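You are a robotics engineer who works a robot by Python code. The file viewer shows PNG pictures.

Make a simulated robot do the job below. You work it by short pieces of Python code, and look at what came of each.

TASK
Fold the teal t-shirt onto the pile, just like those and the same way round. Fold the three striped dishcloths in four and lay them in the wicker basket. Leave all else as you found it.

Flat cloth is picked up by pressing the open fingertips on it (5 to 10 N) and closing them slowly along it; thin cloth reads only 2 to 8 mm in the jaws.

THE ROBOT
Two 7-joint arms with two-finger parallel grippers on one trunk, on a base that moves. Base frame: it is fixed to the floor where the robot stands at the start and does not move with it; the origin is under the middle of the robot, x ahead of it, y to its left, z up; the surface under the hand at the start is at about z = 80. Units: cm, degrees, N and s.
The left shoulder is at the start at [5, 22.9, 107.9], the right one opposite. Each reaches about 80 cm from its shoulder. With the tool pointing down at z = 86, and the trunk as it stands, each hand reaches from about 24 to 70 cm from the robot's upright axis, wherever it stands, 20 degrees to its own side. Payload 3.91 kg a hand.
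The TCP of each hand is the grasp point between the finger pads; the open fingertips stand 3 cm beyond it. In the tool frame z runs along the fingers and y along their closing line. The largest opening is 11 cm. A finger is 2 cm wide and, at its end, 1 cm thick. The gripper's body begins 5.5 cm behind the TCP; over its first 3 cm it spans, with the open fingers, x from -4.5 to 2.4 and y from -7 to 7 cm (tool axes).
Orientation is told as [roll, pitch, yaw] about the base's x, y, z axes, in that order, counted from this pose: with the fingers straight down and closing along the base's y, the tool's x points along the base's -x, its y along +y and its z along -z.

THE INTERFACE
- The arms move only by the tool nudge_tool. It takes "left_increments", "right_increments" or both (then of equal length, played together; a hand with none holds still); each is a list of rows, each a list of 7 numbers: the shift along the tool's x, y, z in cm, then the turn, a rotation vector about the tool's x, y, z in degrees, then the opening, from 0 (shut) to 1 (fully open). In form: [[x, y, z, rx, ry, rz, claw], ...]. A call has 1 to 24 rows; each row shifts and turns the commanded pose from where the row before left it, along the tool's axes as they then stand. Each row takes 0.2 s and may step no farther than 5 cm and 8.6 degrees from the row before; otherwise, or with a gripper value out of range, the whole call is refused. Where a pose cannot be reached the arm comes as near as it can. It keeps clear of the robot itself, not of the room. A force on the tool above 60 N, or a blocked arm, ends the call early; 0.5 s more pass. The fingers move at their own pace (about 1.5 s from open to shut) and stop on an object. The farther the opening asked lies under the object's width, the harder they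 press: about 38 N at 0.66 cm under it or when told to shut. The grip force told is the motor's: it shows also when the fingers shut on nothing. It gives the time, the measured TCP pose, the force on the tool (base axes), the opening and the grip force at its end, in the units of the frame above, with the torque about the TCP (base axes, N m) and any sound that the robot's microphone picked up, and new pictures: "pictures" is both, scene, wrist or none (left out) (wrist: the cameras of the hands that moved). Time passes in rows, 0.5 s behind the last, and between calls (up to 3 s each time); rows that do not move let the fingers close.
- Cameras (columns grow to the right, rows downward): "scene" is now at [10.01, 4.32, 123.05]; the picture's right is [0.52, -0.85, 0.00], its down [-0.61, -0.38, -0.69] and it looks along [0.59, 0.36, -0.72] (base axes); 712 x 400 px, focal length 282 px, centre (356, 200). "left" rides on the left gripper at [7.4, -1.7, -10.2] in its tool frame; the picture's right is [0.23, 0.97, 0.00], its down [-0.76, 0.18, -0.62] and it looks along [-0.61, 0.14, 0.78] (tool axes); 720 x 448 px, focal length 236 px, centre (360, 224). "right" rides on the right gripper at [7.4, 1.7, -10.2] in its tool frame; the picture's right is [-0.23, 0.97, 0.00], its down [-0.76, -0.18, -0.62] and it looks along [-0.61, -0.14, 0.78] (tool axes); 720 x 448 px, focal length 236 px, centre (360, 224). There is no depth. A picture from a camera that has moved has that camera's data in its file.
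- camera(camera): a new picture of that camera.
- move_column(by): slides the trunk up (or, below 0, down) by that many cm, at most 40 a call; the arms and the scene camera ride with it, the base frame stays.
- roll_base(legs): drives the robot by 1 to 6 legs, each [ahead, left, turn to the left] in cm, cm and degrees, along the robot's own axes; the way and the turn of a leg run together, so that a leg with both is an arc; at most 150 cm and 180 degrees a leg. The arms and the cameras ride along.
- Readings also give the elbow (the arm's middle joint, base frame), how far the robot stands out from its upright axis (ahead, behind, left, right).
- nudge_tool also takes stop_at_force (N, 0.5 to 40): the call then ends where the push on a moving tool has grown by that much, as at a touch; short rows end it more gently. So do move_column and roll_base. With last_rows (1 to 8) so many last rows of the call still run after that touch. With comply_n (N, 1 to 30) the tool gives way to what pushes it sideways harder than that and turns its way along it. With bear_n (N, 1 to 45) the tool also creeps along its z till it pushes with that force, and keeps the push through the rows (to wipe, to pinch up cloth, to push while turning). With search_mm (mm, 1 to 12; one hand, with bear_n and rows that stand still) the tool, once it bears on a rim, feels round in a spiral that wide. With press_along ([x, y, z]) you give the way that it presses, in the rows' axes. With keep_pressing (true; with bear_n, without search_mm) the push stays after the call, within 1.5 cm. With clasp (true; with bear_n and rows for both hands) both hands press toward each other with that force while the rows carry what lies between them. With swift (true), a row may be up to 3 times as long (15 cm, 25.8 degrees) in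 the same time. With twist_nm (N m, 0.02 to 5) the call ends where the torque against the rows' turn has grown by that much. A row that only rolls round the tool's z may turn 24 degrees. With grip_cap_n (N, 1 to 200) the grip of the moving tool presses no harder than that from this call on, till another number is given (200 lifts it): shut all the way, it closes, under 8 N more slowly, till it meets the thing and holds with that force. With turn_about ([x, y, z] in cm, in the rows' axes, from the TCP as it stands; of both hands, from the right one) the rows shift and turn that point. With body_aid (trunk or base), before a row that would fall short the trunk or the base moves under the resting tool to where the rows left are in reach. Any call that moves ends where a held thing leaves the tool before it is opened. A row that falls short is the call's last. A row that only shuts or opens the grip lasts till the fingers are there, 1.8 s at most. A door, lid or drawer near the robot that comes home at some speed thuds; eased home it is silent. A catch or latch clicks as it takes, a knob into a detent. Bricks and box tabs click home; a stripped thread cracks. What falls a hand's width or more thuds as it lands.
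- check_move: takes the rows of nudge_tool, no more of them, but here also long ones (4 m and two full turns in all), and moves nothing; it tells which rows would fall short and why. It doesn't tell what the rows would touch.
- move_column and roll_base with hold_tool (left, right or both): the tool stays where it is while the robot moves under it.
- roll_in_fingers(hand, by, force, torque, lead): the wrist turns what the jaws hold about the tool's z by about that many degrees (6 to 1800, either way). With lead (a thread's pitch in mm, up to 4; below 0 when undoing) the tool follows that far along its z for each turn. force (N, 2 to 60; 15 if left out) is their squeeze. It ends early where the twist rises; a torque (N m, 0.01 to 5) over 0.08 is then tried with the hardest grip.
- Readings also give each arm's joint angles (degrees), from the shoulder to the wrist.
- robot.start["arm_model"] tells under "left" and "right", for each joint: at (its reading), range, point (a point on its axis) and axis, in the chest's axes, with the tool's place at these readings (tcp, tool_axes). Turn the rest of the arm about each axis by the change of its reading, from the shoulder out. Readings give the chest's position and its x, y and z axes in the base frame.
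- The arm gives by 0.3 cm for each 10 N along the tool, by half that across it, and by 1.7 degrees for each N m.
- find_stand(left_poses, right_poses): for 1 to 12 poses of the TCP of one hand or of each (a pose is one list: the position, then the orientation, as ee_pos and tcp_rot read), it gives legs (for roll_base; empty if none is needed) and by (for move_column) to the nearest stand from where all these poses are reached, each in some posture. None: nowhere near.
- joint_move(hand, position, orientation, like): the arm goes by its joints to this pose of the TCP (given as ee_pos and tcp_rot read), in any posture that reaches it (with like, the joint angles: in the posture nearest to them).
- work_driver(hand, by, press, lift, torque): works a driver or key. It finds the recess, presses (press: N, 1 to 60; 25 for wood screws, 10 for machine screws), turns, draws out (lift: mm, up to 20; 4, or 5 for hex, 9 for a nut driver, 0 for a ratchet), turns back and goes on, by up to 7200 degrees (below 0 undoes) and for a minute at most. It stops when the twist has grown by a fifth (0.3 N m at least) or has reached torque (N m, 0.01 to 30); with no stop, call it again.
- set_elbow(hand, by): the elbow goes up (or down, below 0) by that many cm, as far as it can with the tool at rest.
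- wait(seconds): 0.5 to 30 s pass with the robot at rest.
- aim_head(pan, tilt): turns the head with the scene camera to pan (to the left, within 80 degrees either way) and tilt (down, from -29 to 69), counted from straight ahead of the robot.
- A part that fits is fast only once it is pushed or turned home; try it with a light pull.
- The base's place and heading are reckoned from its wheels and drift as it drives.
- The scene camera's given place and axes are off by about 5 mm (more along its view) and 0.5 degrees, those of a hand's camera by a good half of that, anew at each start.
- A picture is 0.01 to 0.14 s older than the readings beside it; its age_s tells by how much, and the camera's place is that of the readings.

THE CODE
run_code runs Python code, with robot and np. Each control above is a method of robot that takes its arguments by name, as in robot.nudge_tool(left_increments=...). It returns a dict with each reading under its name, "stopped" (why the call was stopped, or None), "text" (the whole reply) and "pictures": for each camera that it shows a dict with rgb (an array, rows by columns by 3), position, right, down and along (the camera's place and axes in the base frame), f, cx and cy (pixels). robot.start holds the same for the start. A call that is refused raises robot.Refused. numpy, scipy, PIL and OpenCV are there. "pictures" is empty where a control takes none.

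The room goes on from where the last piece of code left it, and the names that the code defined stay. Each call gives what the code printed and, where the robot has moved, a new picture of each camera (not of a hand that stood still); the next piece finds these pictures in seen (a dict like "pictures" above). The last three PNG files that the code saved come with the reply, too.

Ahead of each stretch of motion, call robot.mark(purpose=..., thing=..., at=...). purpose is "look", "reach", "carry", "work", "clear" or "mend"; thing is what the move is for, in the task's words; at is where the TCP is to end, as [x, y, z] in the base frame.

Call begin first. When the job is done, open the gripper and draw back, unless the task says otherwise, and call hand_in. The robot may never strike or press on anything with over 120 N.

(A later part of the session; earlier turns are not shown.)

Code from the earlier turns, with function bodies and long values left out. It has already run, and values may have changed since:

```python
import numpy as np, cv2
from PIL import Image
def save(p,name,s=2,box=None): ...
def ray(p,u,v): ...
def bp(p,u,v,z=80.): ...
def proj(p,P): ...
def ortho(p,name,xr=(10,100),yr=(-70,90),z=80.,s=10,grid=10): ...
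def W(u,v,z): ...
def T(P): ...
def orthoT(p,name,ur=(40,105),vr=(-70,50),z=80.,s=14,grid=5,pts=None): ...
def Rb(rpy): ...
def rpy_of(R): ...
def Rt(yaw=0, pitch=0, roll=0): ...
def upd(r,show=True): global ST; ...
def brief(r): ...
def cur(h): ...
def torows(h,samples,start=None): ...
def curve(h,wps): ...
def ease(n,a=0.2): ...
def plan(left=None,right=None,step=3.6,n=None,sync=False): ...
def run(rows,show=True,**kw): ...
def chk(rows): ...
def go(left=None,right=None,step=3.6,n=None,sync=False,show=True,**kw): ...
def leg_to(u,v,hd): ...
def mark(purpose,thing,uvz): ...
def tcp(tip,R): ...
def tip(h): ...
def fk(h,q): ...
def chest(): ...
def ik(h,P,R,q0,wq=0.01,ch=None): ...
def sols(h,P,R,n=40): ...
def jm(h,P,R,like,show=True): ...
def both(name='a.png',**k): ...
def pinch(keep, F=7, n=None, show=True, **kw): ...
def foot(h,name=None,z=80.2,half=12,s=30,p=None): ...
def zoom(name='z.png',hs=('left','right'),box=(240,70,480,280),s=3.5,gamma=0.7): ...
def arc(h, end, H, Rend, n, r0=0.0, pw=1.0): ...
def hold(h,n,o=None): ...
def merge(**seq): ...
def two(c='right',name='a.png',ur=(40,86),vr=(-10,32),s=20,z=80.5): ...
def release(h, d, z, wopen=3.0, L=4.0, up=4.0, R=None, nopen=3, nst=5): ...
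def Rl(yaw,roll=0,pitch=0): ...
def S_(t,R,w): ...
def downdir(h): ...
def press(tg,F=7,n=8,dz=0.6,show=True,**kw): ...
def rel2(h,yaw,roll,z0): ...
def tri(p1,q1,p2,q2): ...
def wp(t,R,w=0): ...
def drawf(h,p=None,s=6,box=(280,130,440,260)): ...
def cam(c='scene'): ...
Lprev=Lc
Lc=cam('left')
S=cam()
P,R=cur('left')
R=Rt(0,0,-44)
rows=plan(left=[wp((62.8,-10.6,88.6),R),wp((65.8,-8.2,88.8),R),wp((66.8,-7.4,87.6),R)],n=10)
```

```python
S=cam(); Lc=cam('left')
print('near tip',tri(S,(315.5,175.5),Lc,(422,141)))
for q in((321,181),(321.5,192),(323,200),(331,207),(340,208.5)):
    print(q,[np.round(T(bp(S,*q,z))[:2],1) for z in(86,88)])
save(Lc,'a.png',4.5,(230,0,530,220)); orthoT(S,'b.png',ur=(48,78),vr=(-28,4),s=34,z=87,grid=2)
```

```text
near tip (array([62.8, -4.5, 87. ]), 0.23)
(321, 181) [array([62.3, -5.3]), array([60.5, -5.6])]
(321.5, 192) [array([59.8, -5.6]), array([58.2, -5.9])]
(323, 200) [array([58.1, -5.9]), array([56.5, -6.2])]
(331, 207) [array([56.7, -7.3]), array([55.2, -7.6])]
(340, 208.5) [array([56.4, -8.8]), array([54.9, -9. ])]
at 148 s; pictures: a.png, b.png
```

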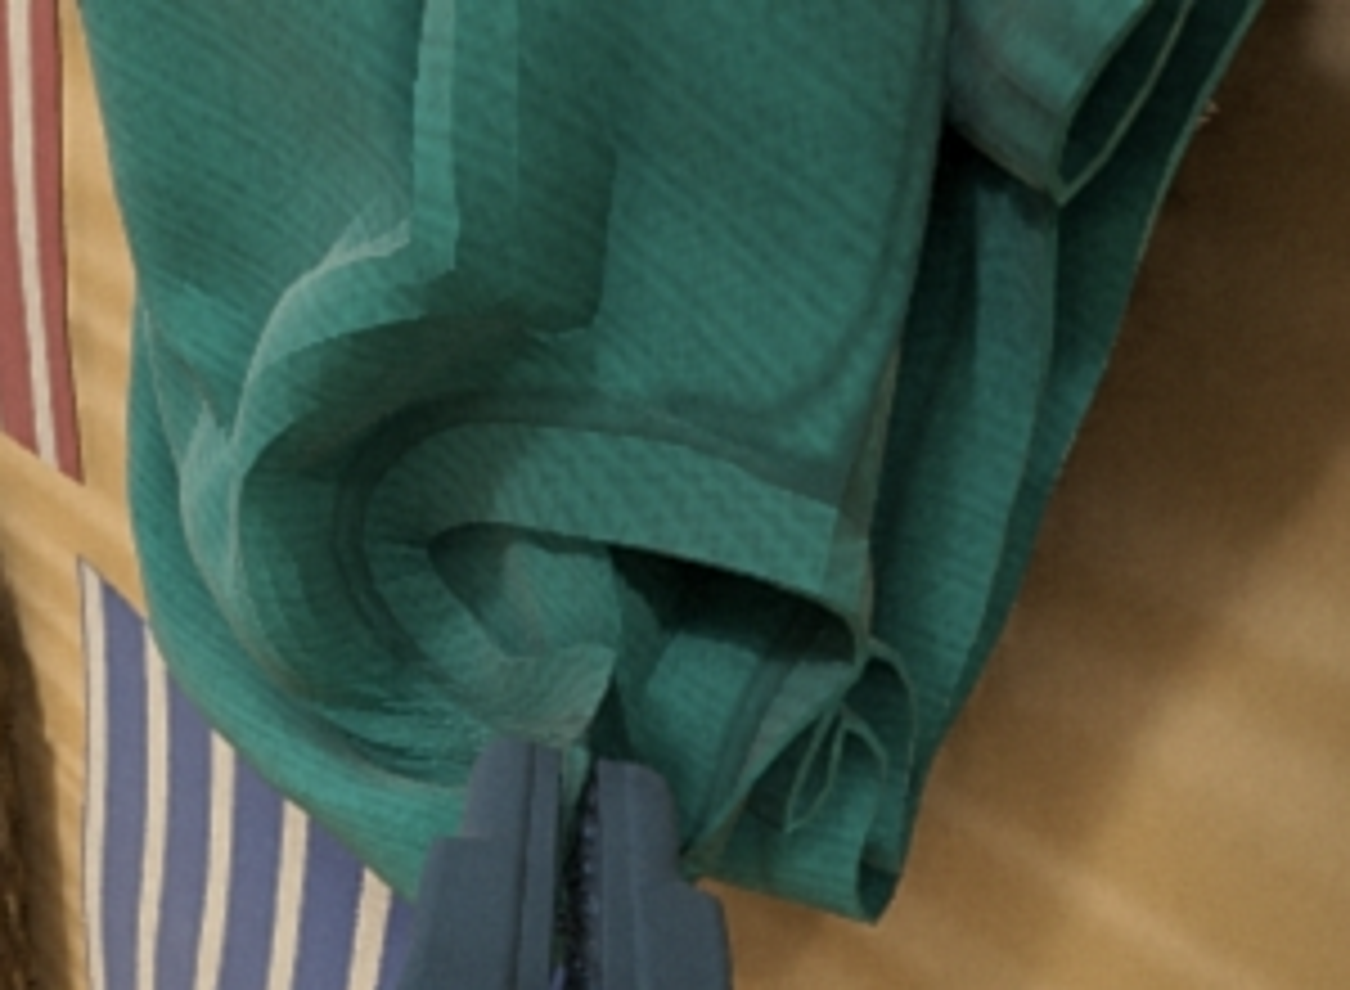

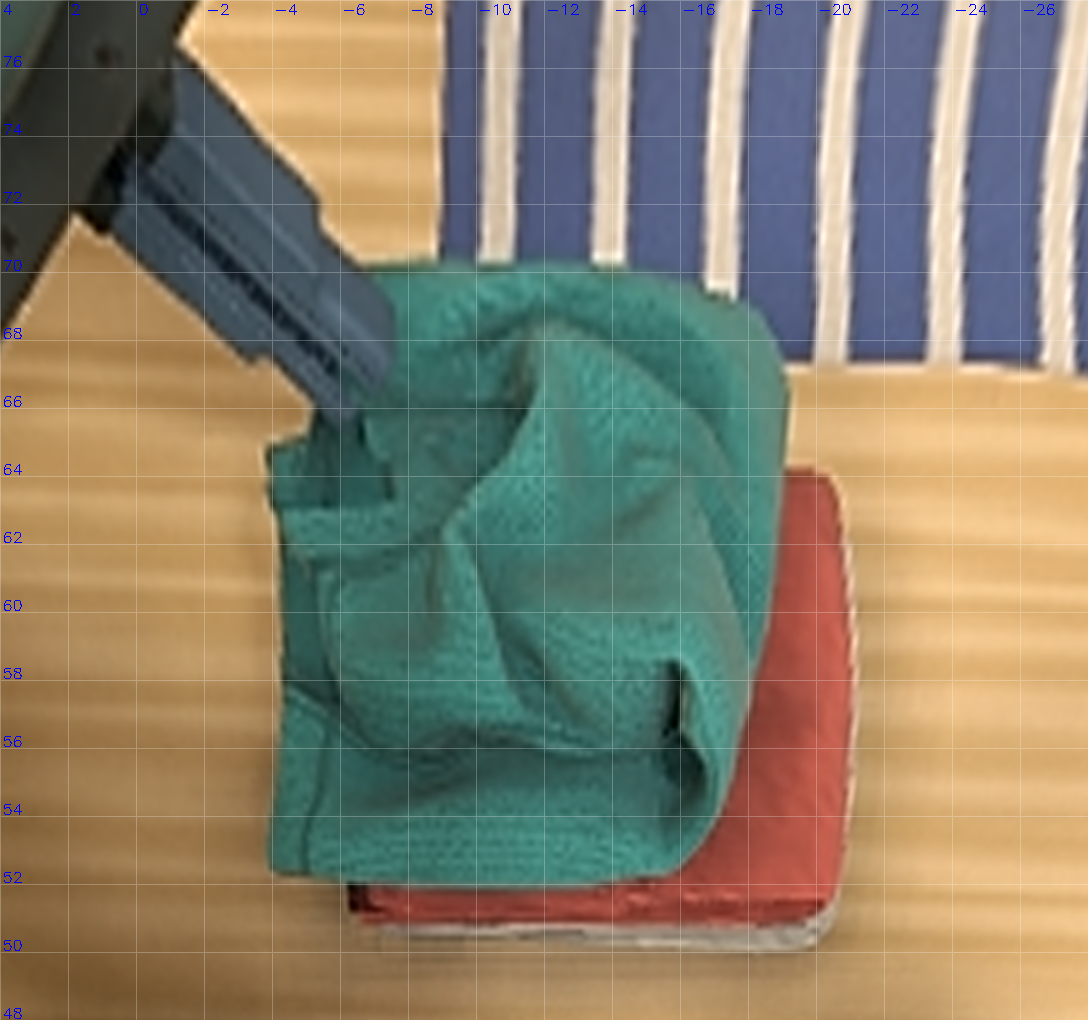

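```python
RL=Rt(0,28,-40); RR=Rt(0,-27,-14)
lr=plan(left=[wp((66.8,-7.6,87.6),RL)],n=8)['left']
rr=plan(right=[wp((55,-30,97),Rt(-45,-15,0),3.5),wp((57.5,-9,95),Rt(-5,-25,-12),4),wp((58.3,-5.8,90.6),RR,4)],step=4)['right']
rows=merge(left=lr,right=rr)
c=chk(rows)
if 'every row' in c['text']:
    mark('mend','teal t-shirt, near shoulder',tcp((58.3,-5.8,90.6),RR))
    run(rows); print(tip('left'),tip('right')); Image.fromarray(np.hstack([drawf('left',s=3.3,box=(230,0,490,260)),drawf('right',s=3.3,box=(230,0,490,260))])).save('a.png')
```

```text
rows 18 | every row is in reach
t 151.6 stopped None
  left uvz [67.91 -5.66 89.67] rot [-40.   27.8   0.2] F [-0.1 -0.5 -0.6] w 0.37 gf 38.2 elb [ 51.  25. 103.] q [  78.   30.  -81.   73.  -54.   80. -132.]
  right uvz [56.86 -5.   93.31] rot [-13.7 -26.9  -0.2] F [ 1.3 -0.5  1.6] w 3.96 gf 0.0 elb [ 53. -29. 117.] q [ 107.   -6. -101.  101.  -97.   96.  -72.]
  base uv [ 18.7 -11.5] hd 14.5 chest z 108.2
  > left joints allow a turn about the tool's z of: [40.0, -330.0]
  > right joints allow a turn about the tool's z of: [250.0, -100.0]
[66.84363518 -7.58872388 87.63711498] [58.17457736 -5.7190377  90.71072468]
at 152 s; pictures: scene, right, left, a.png
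```

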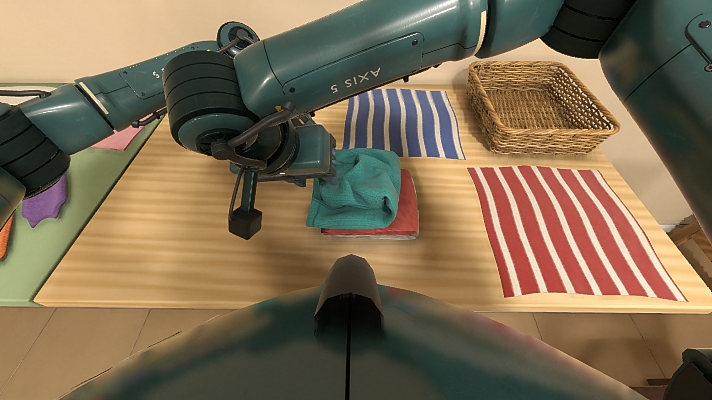

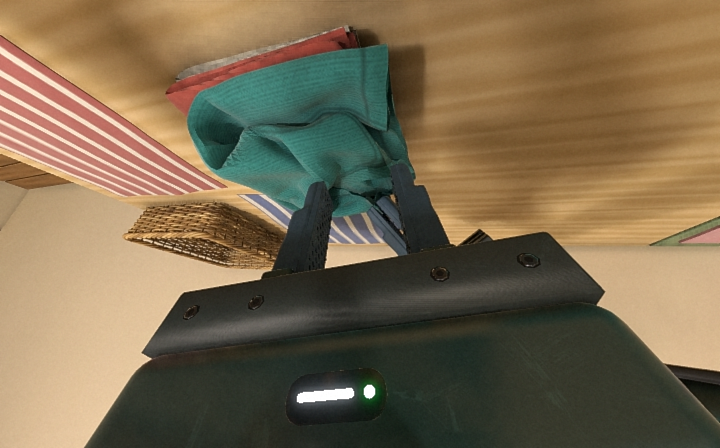

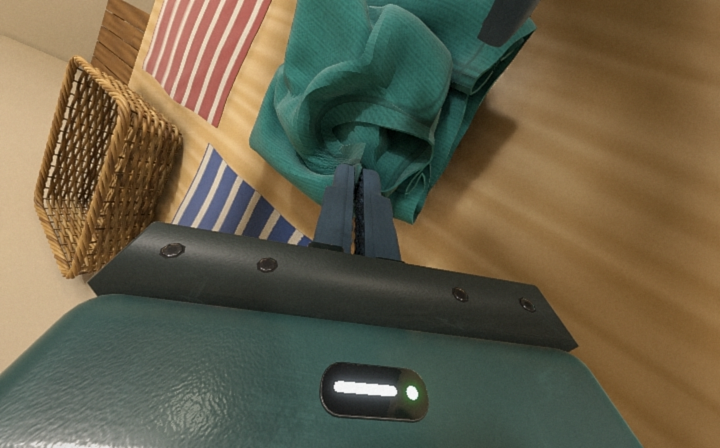

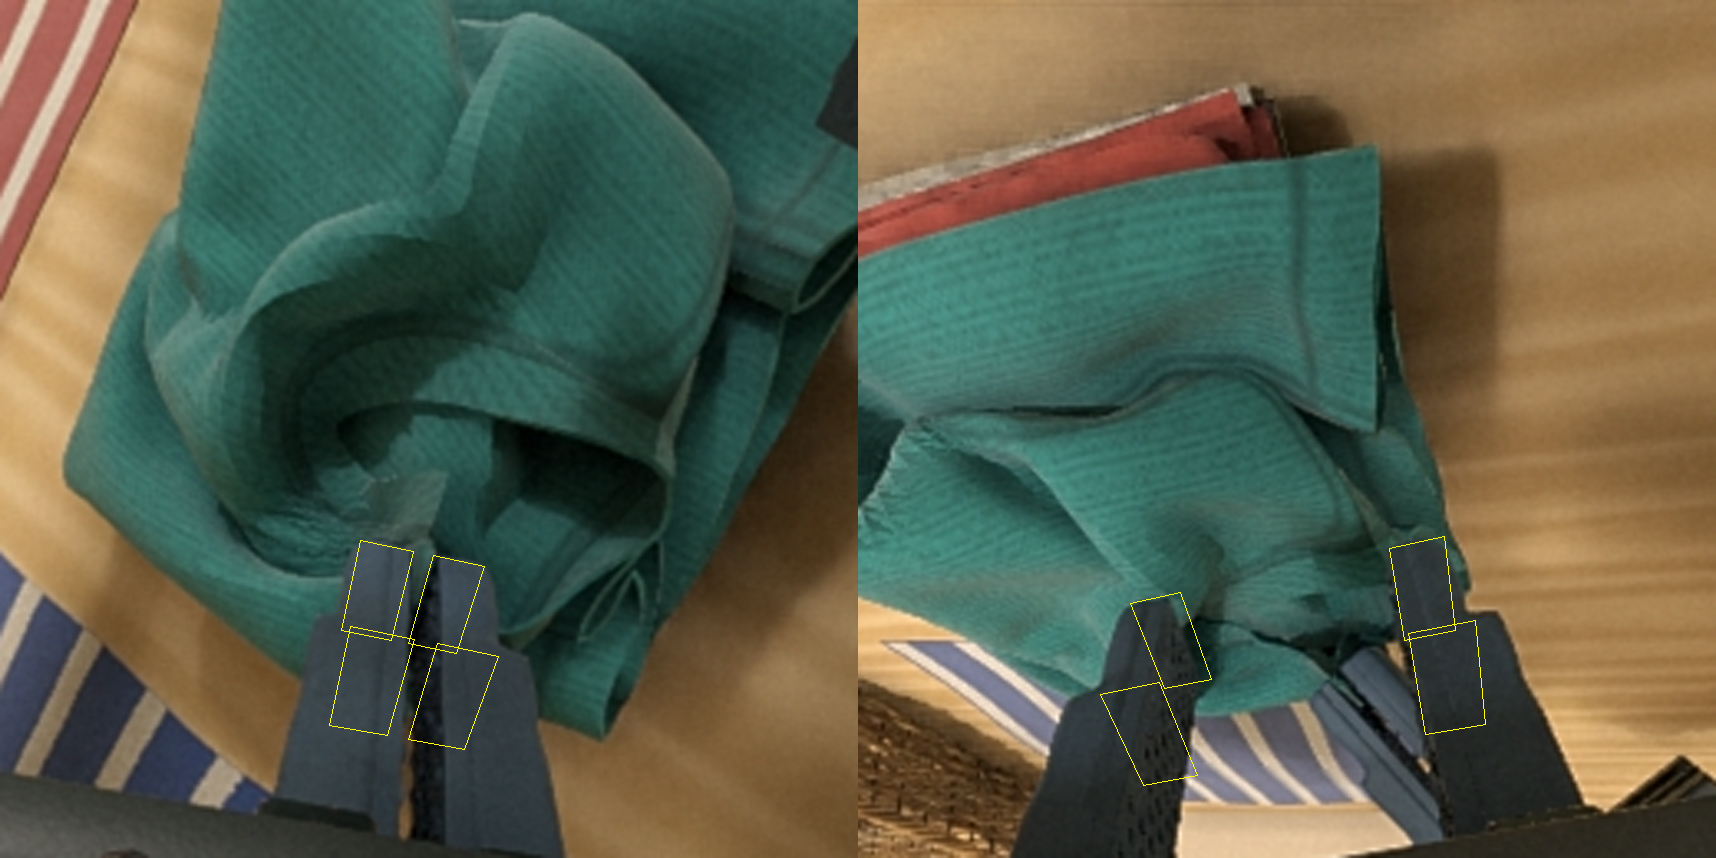

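```python
Lc=cam('left'); Rc=cam('right'); S=cam()
Lc['position']=Lc['position']+W(0.3,0.55,0)
print('armhole',tri(Lc,(449.7,54.5),Rc,(351.8,113.6)),'tip',tri(Lc,(432.4,145),Rc,(392,163)),'flap corner',tri(Lc,(472,94),Rc,(387,130)))
a=np.ascontiguousarray(cv2.resize(Rc['rgb'][90:220,300:430],None,fx=6.5,fy=6.5,interpolation=cv2.INTER_CUBIC)); b=np.ascontiguousarray(cv2.resize(Lc['rgb'][30:160,370:500],None,fx=6.5,fy=6.5,interpolation=cv2.INTER_CUBIC))
for P,col in(((60,-5.3,87),(255,0,0)),((60,-5.3,86),(255,255,0)),((60,-7.3,87),(0,0,255))):
    cv2.circle(a,tuple(((proj(Rc,W(*P))-[300,90])*6.5).astype(int).tolist()),5,col,-1); cv2.circle(b,tuple(((proj(Lc,W(*P))-[370,30])*6.5).astype(int).tolist()),5,col,-1)
Image.fromarray(np.hstack([b,a])).save('a.png')
```

```text
armhole (array([57.3, -6.9, 85.2]), 0.1) tip (array([62.7, -4.8, 85.5]), 0.41) flap corner (array([59.1, -4.5, 85.3]), 0.42)
at 152 s; pictures: a.png
```

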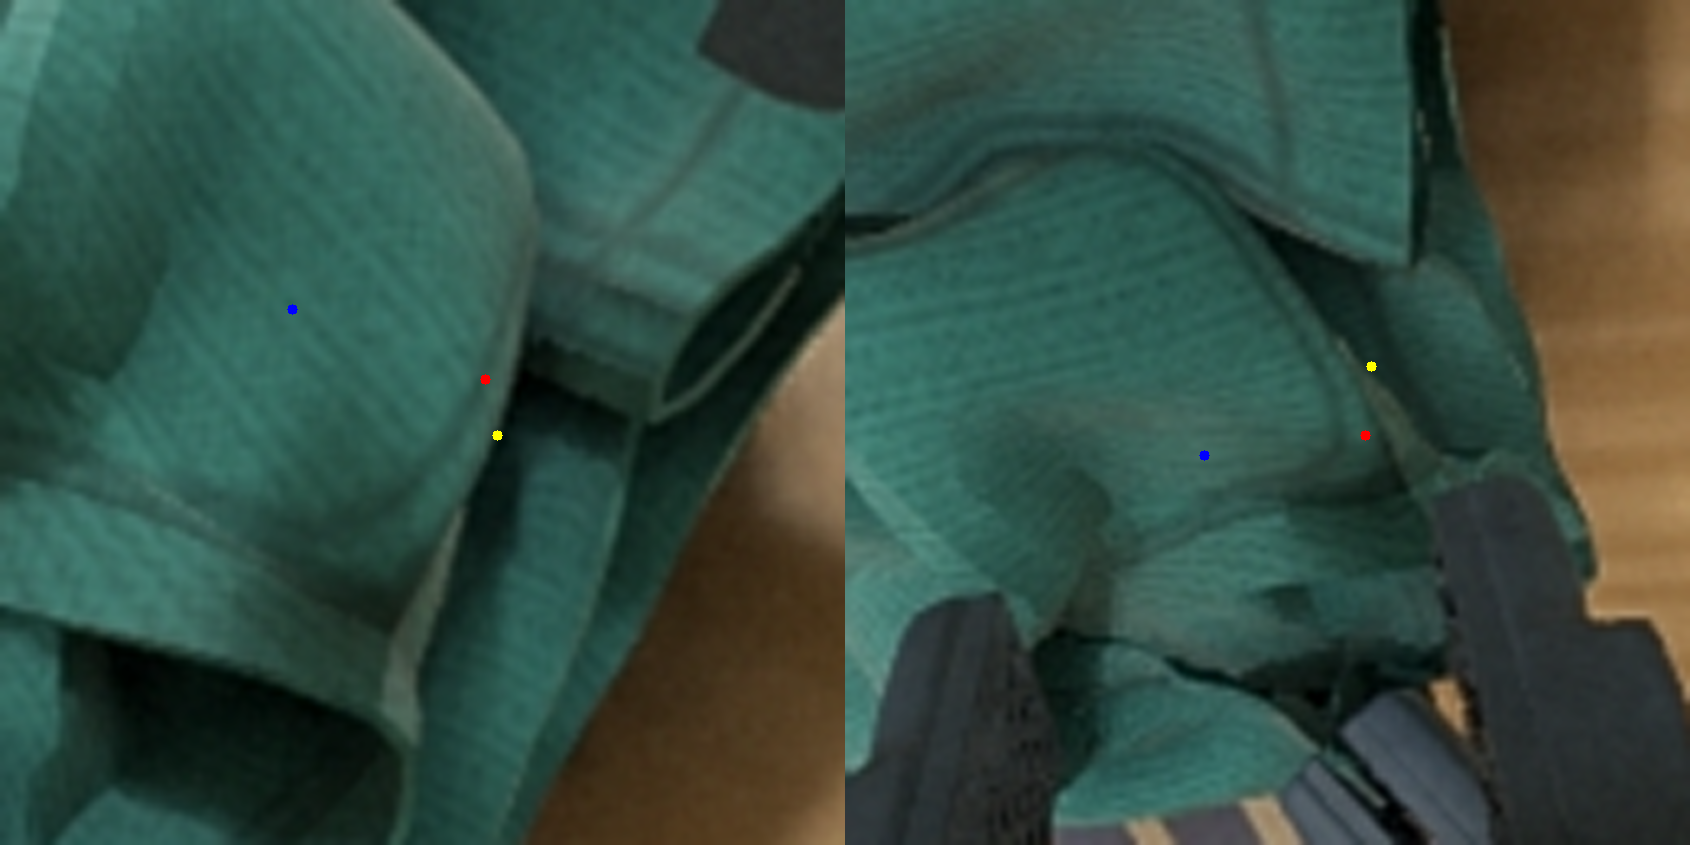

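```python
RR=Rt(0,-27,-16)
rows=plan(right=[wp((60.0,-5.9,88),RR,4),wp((60.9,-6.2,85.7),RR,4)],n=6)
run(rows,show=False); mark('mend','teal t-shirt, near shoulder',tcp((60.9,-7.2,85.7),RR))
sm=[S_((60.9,-6.2-0.2*i,85.7),RR,4-0.8*i) for i in range(1,6)]; sm+=[sm[-1]]*2
run({'right':torows('right',sm)}); print(tip('left'),tip('right')); Image.fromarray(np.hstack([drawf('left',s=3.3,box=(230,0,490,260)),drawf('right',s=3.3,box=(230,0,490,260))])).save('a.png')
```

```text
t 154.7 stopped None
  left uvz [67.9  -5.65 89.67] rot [-40.   27.8   0.3] F [-0.2 -0.5 -0.5] w 0.37 gf 37.9 elb [ 51.  25. 103.] q [  78.   30.  -81.   73.  -54.   80. -132.]
  right uvz [59.64 -6.29 88.36] rot [-16.  -27.3  -0.2] F [ 1.3 -0.1  2.3] w 0.22 gf 5.3 elb [ 54. -29. 114.] q [ 103.   -6. -108.   97. -102.   92.  -73.]
  base uv [ 18.7 -11.5] hd 14.5 chest z 108.2
  > right joints allow a turn about the tool's z of: [250.0, -100.0]
[66.83730598 -7.58816063 87.63711498] [60.95840558 -7.12640487 85.79741888]
at 155 s; pictures: scene, right, a.png
```

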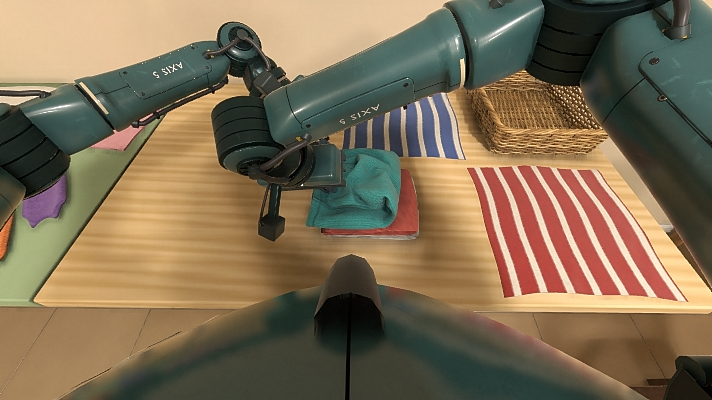

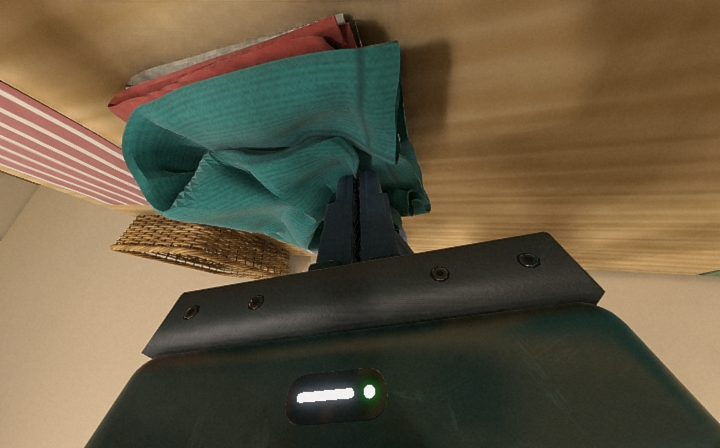

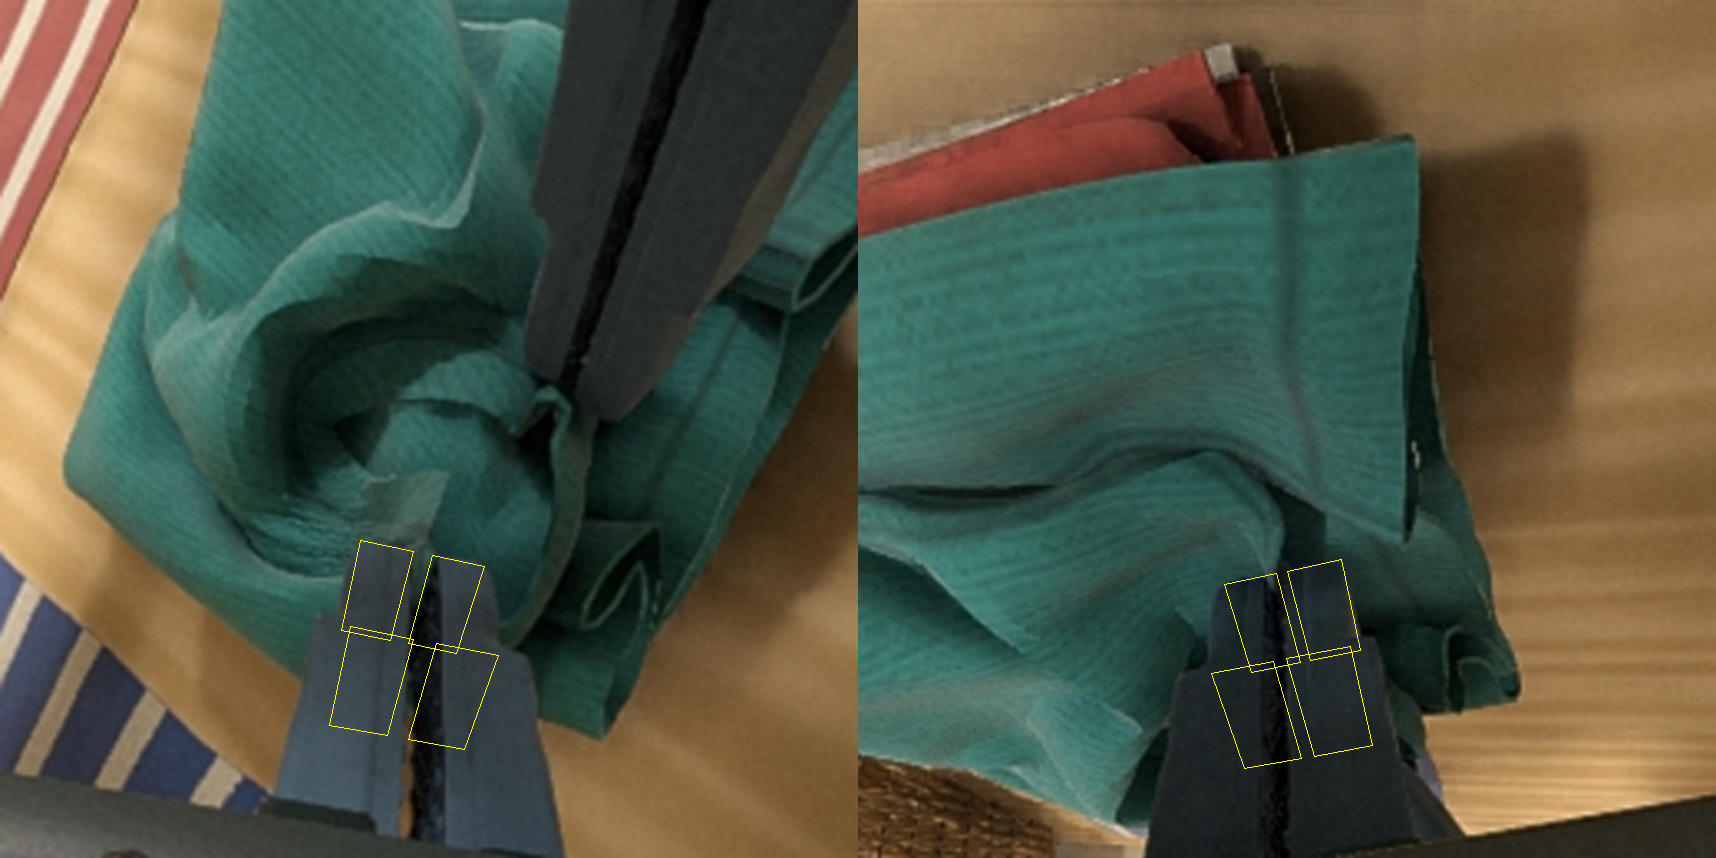

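```python
RL=Rt(0,22,-40); RR=Rt(0,-20,-24)
rows=plan(left=[wp((66.9,-7.7,89),Rt(0,26,-40)),wp((67.1,-7.8,89.6),RL)],right=[wp((60,-7.1,88.3),Rt(0,-25,-18)),wp((55.6,-7,89),RR)],n=10,sync=True)
c=chk(rows)
if 'every row' in c['text']:
    mark('mend','teal t-shirt, shoulders',tcp((55.6,-7,89),RR))
    run(rows); print(tip('left'),tip('right')); Image.fromarray(np.hstack([drawf('left',s=2.6,box=(180,0,510,280)),drawf('right',s=2.6,box=(140,0,470,280))])).save('a.png'); save(cam(),'b.png',8,(285,135,435,245))
```

```text
rows 10 | every row is in reach
t 157.1 stopped None
  left uvz [67.7  -5.93 91.68] rot [-40.   22.8  -0.4] F [-6.5 -0.2 -0.2] w 0.37 gf 38.2 elb [ 51.  26. 104.] q [  81.   32.  -82.   78.  -55.   78. -131.]
  right uvz [54.9  -5.86 91.53] rot [-24.2 -20.2   0. ] F [ 7.8 -0.5  1.4] w 0.22 gf 4.9 elb [ 53. -27. 116.] q [ 107.  -11. -104.   95.  -88.  101.  -73.]
  base uv [ 18.6 -11.5] hd 14.5 chest z 108.18
  > left joints allow a turn about the tool's z of: [40.0, -340.0]
  > right joints allow a turn about the tool's z of: [240.0, -90.0]
[66.79145649 -7.85535561 89.56143557] [55.84893998 -7.08623005 88.96194491]
at 157 s; pictures: scene, right, left, a.png, b.png
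```

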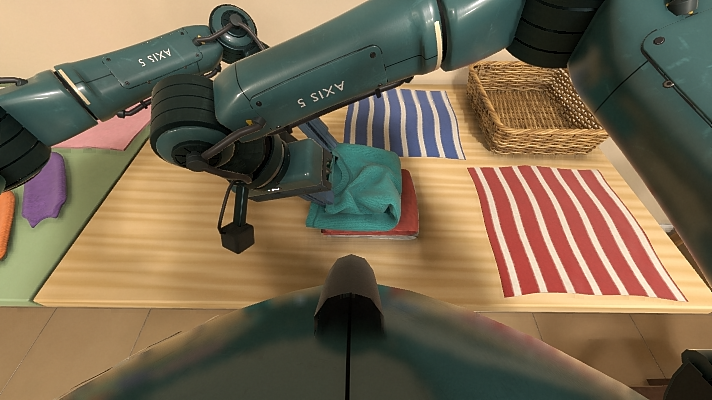

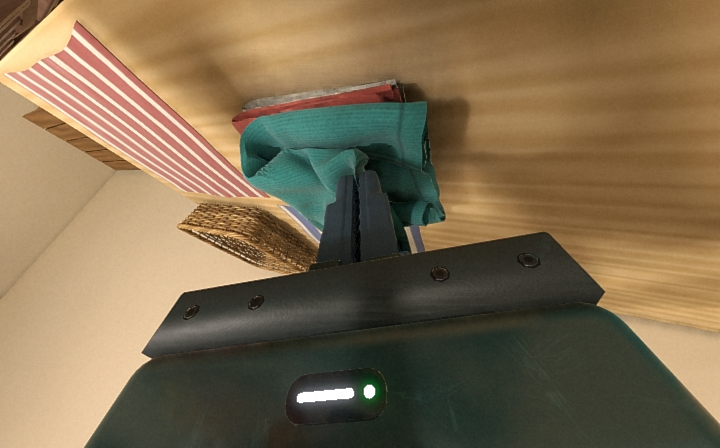

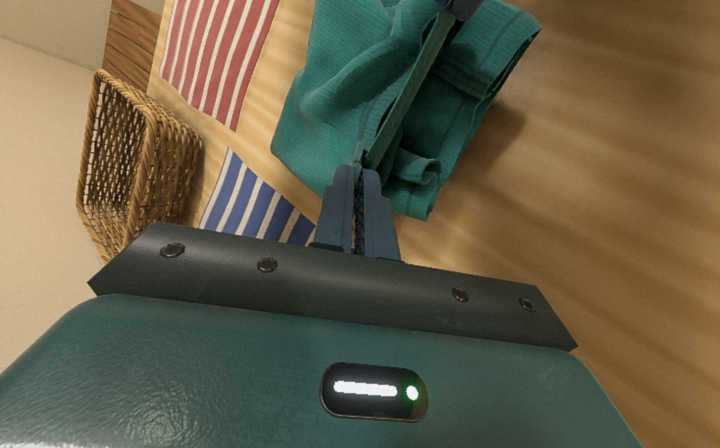

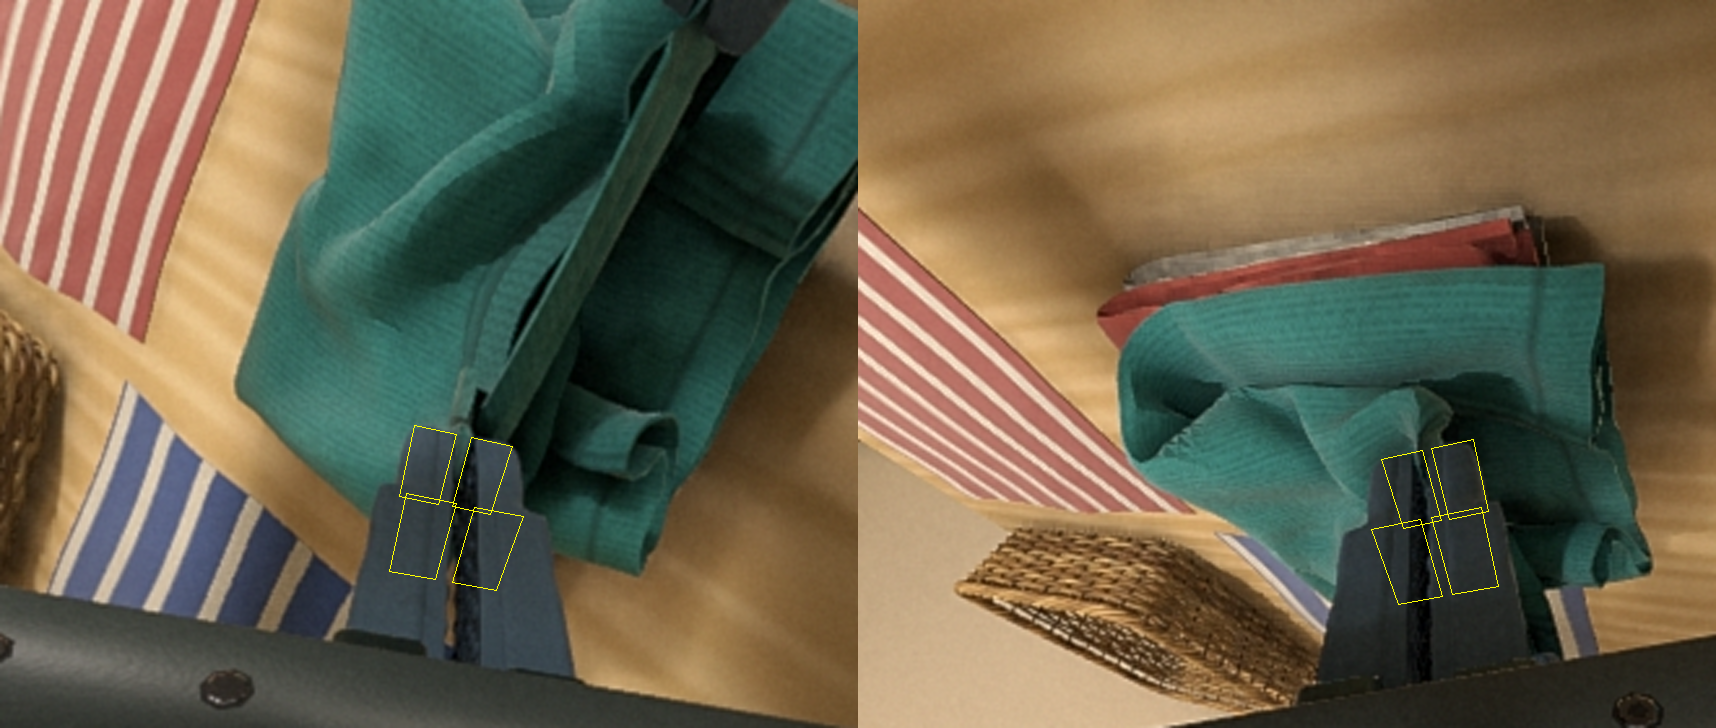

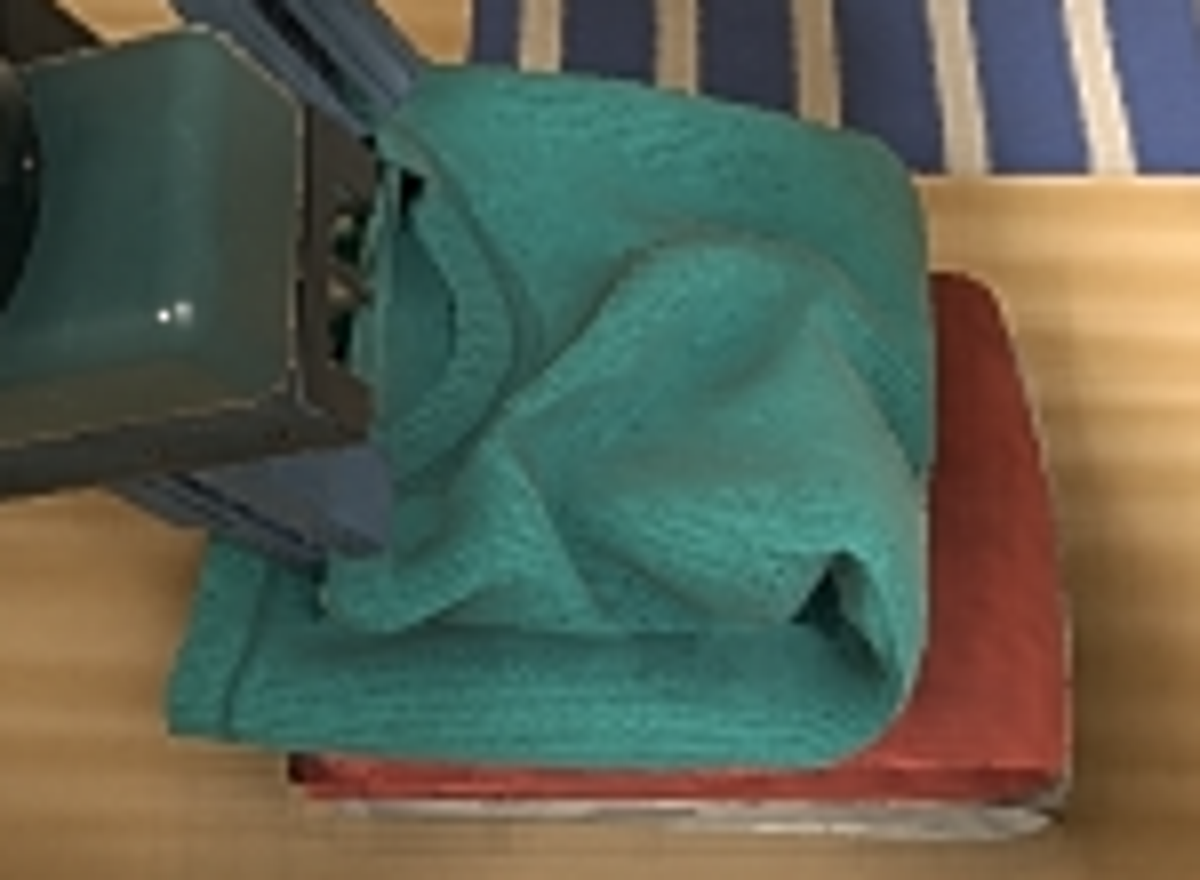

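```python
RL=Rt(0,18,-32); RR=Rt(0,-18,-28)
rows=plan(left=[wp((66.3,-8.6,92),Rt(0,20,-37)),wp((66.1,-11.4,96),RL)],right=[wp((56,-7.9,91.4),Rt(0,-19,-26)),wp((55.9,-10.7,95.4),RR)],n=9,sync=True)
c=chk(rows)
def look3(bl=(180,0,510,280),br=(140,0,470,280)):
    print(tip('left'),tip('right')); Image.fromarray(np.hstack([drawf('left',s=2.6,box=bl),drawf('right',s=2.6,box=br)])).save('a.png'); save(cam(),'b.png',7,(285,105,455,245))
if 'every row' in c['text']:
    run(rows); look3()
```

```text
rows 9 | every row is in reach
t 159.3 stopped None
  left uvz [66.95 -9.75 98.44] rot [-32.1  17.6   0.1] F [-4.5 -0.2 -0.4] w 0.37 gf 38.0 elb [ 53.  23. 109.] q [  92.   25.  -82.   79.  -58.   81. -121.]
  right uvz [55.   -9.25 97.9 ] rot [-28.  -18.    0.4] F [ 5.3 -0.2  1.3] w 0.22 gf 5.7 elb [ 50. -29. 124.] q [ 122.   -7. -106.   98.  -73.   98.  -80.]
  base uv [ 18.7 -11.5] hd 14.6 chest z 108.22
  > left joints allow a turn about the tool's z of: [50.0, -330.0]
  > right joints allow a turn about the tool's z of: [200.0, -90.0]
[ 66.18521295 -11.34192329  96.01759387] [ 55.82431419 -10.65214284  95.38080081]
at 159 s; pictures: scene, right, left, a.png, b.png
```

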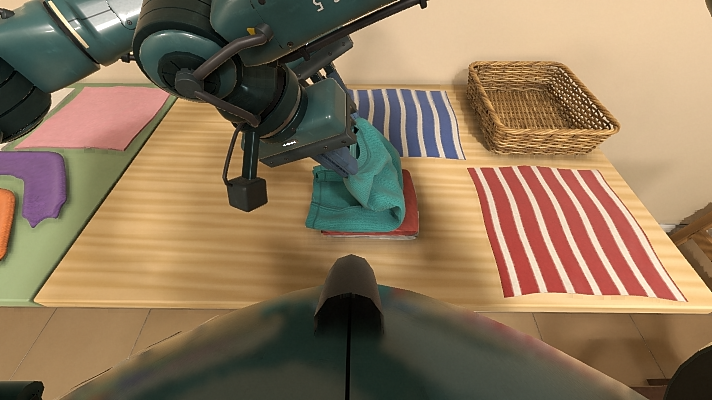

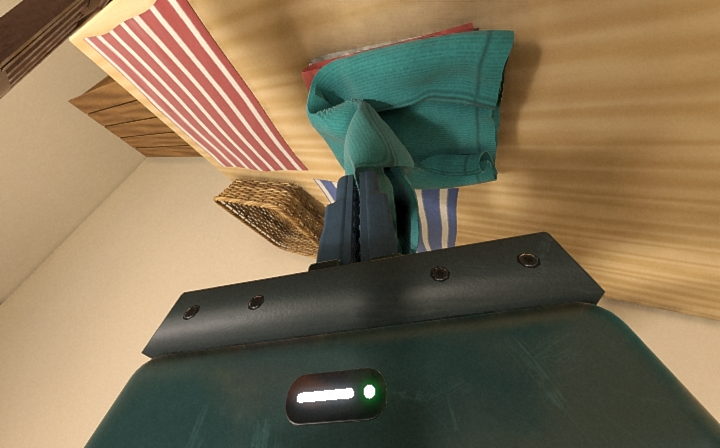

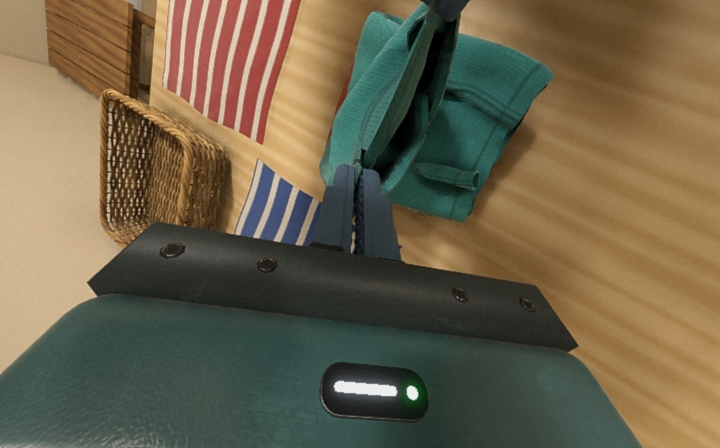

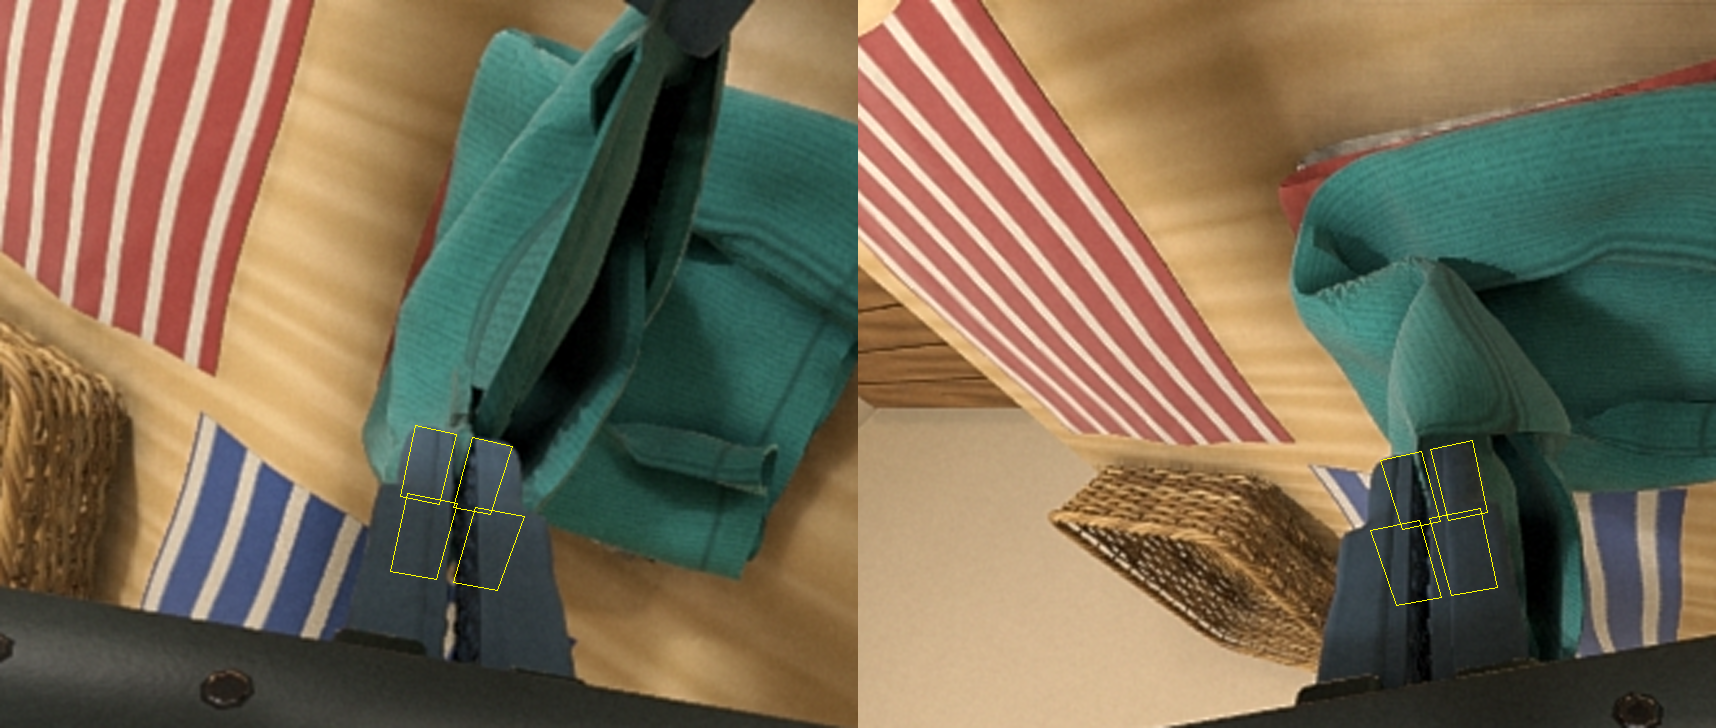

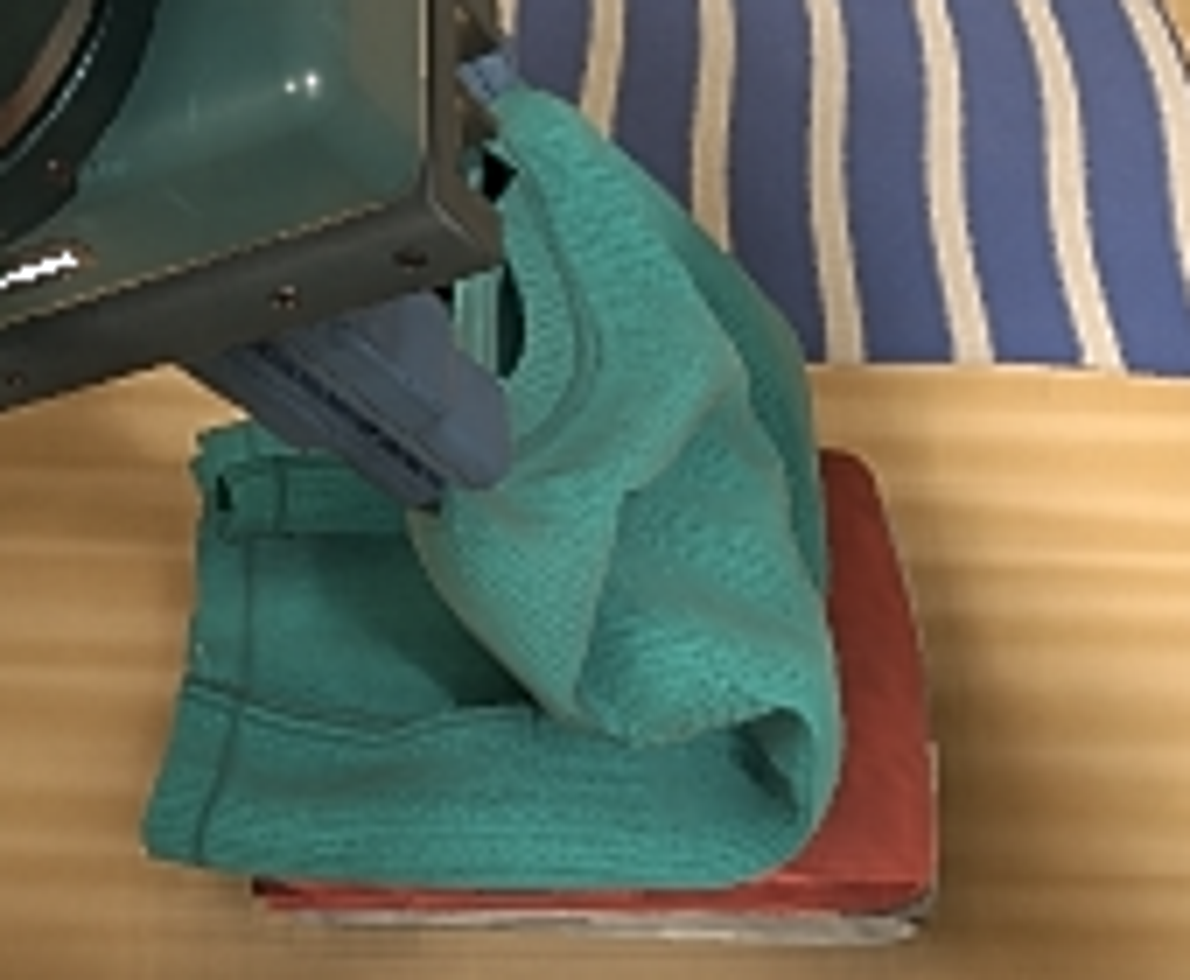

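```python
RL=Rt(0,16,-20); RR=Rt(0,-16,-18)
rows=plan(left=[wp((65.8,-14.2,99.8),Rt(0,17,-26)),wp((65.7,-17.7,102.6),RL)],right=[wp((56.1,-13.5,99.2),Rt(0,-17,-23)),wp((56.2,-17,102),RR)],n=9,sync=True)
c=chk(rows)
if 'every row' in c['text']:
    mark('mend','teal t-shirt, shoulders',tcp((56.2,-17,102),RR))
    run(rows); look3(); save(cam(),'b.png',6,(285,65,475,245))
```

```text
rows 9 | every row is in reach
t 161.7 stopped None
  left uvz [ 66.47 -16.64 105.33] rot [-19.9  15.7   0.3] F [-1.8 -0.2 -0.6] w 0.37 gf 38.1 elb [ 54.  13. 115.] q [ 103.    7.  -83.   63.  -59.   93. -116.]
  right uvz [ 55.36 -16.03 104.77] rot [-18.1 -15.9  -0.3] F [ 3.1 -0.1  0.9] w 0.22 gf 5.2 elb [ 49. -40. 126.] q [127.  14. -99. 109. -71.  98. -87.]
  base uv [ 18.6 -11.5] hd 14.5 chest z 108.22
  > left joints allow a turn about the tool's z of: [60.0, -320.0]
  > right joints allow a turn about the tool's z of: [290.0, -80.0]
[ 65.70975858 -17.66953039 102.61437714] [ 56.13309644 -16.96422762 102.02754927]
at 163 s; pictures: scene, right, left, a.png, b.png
```

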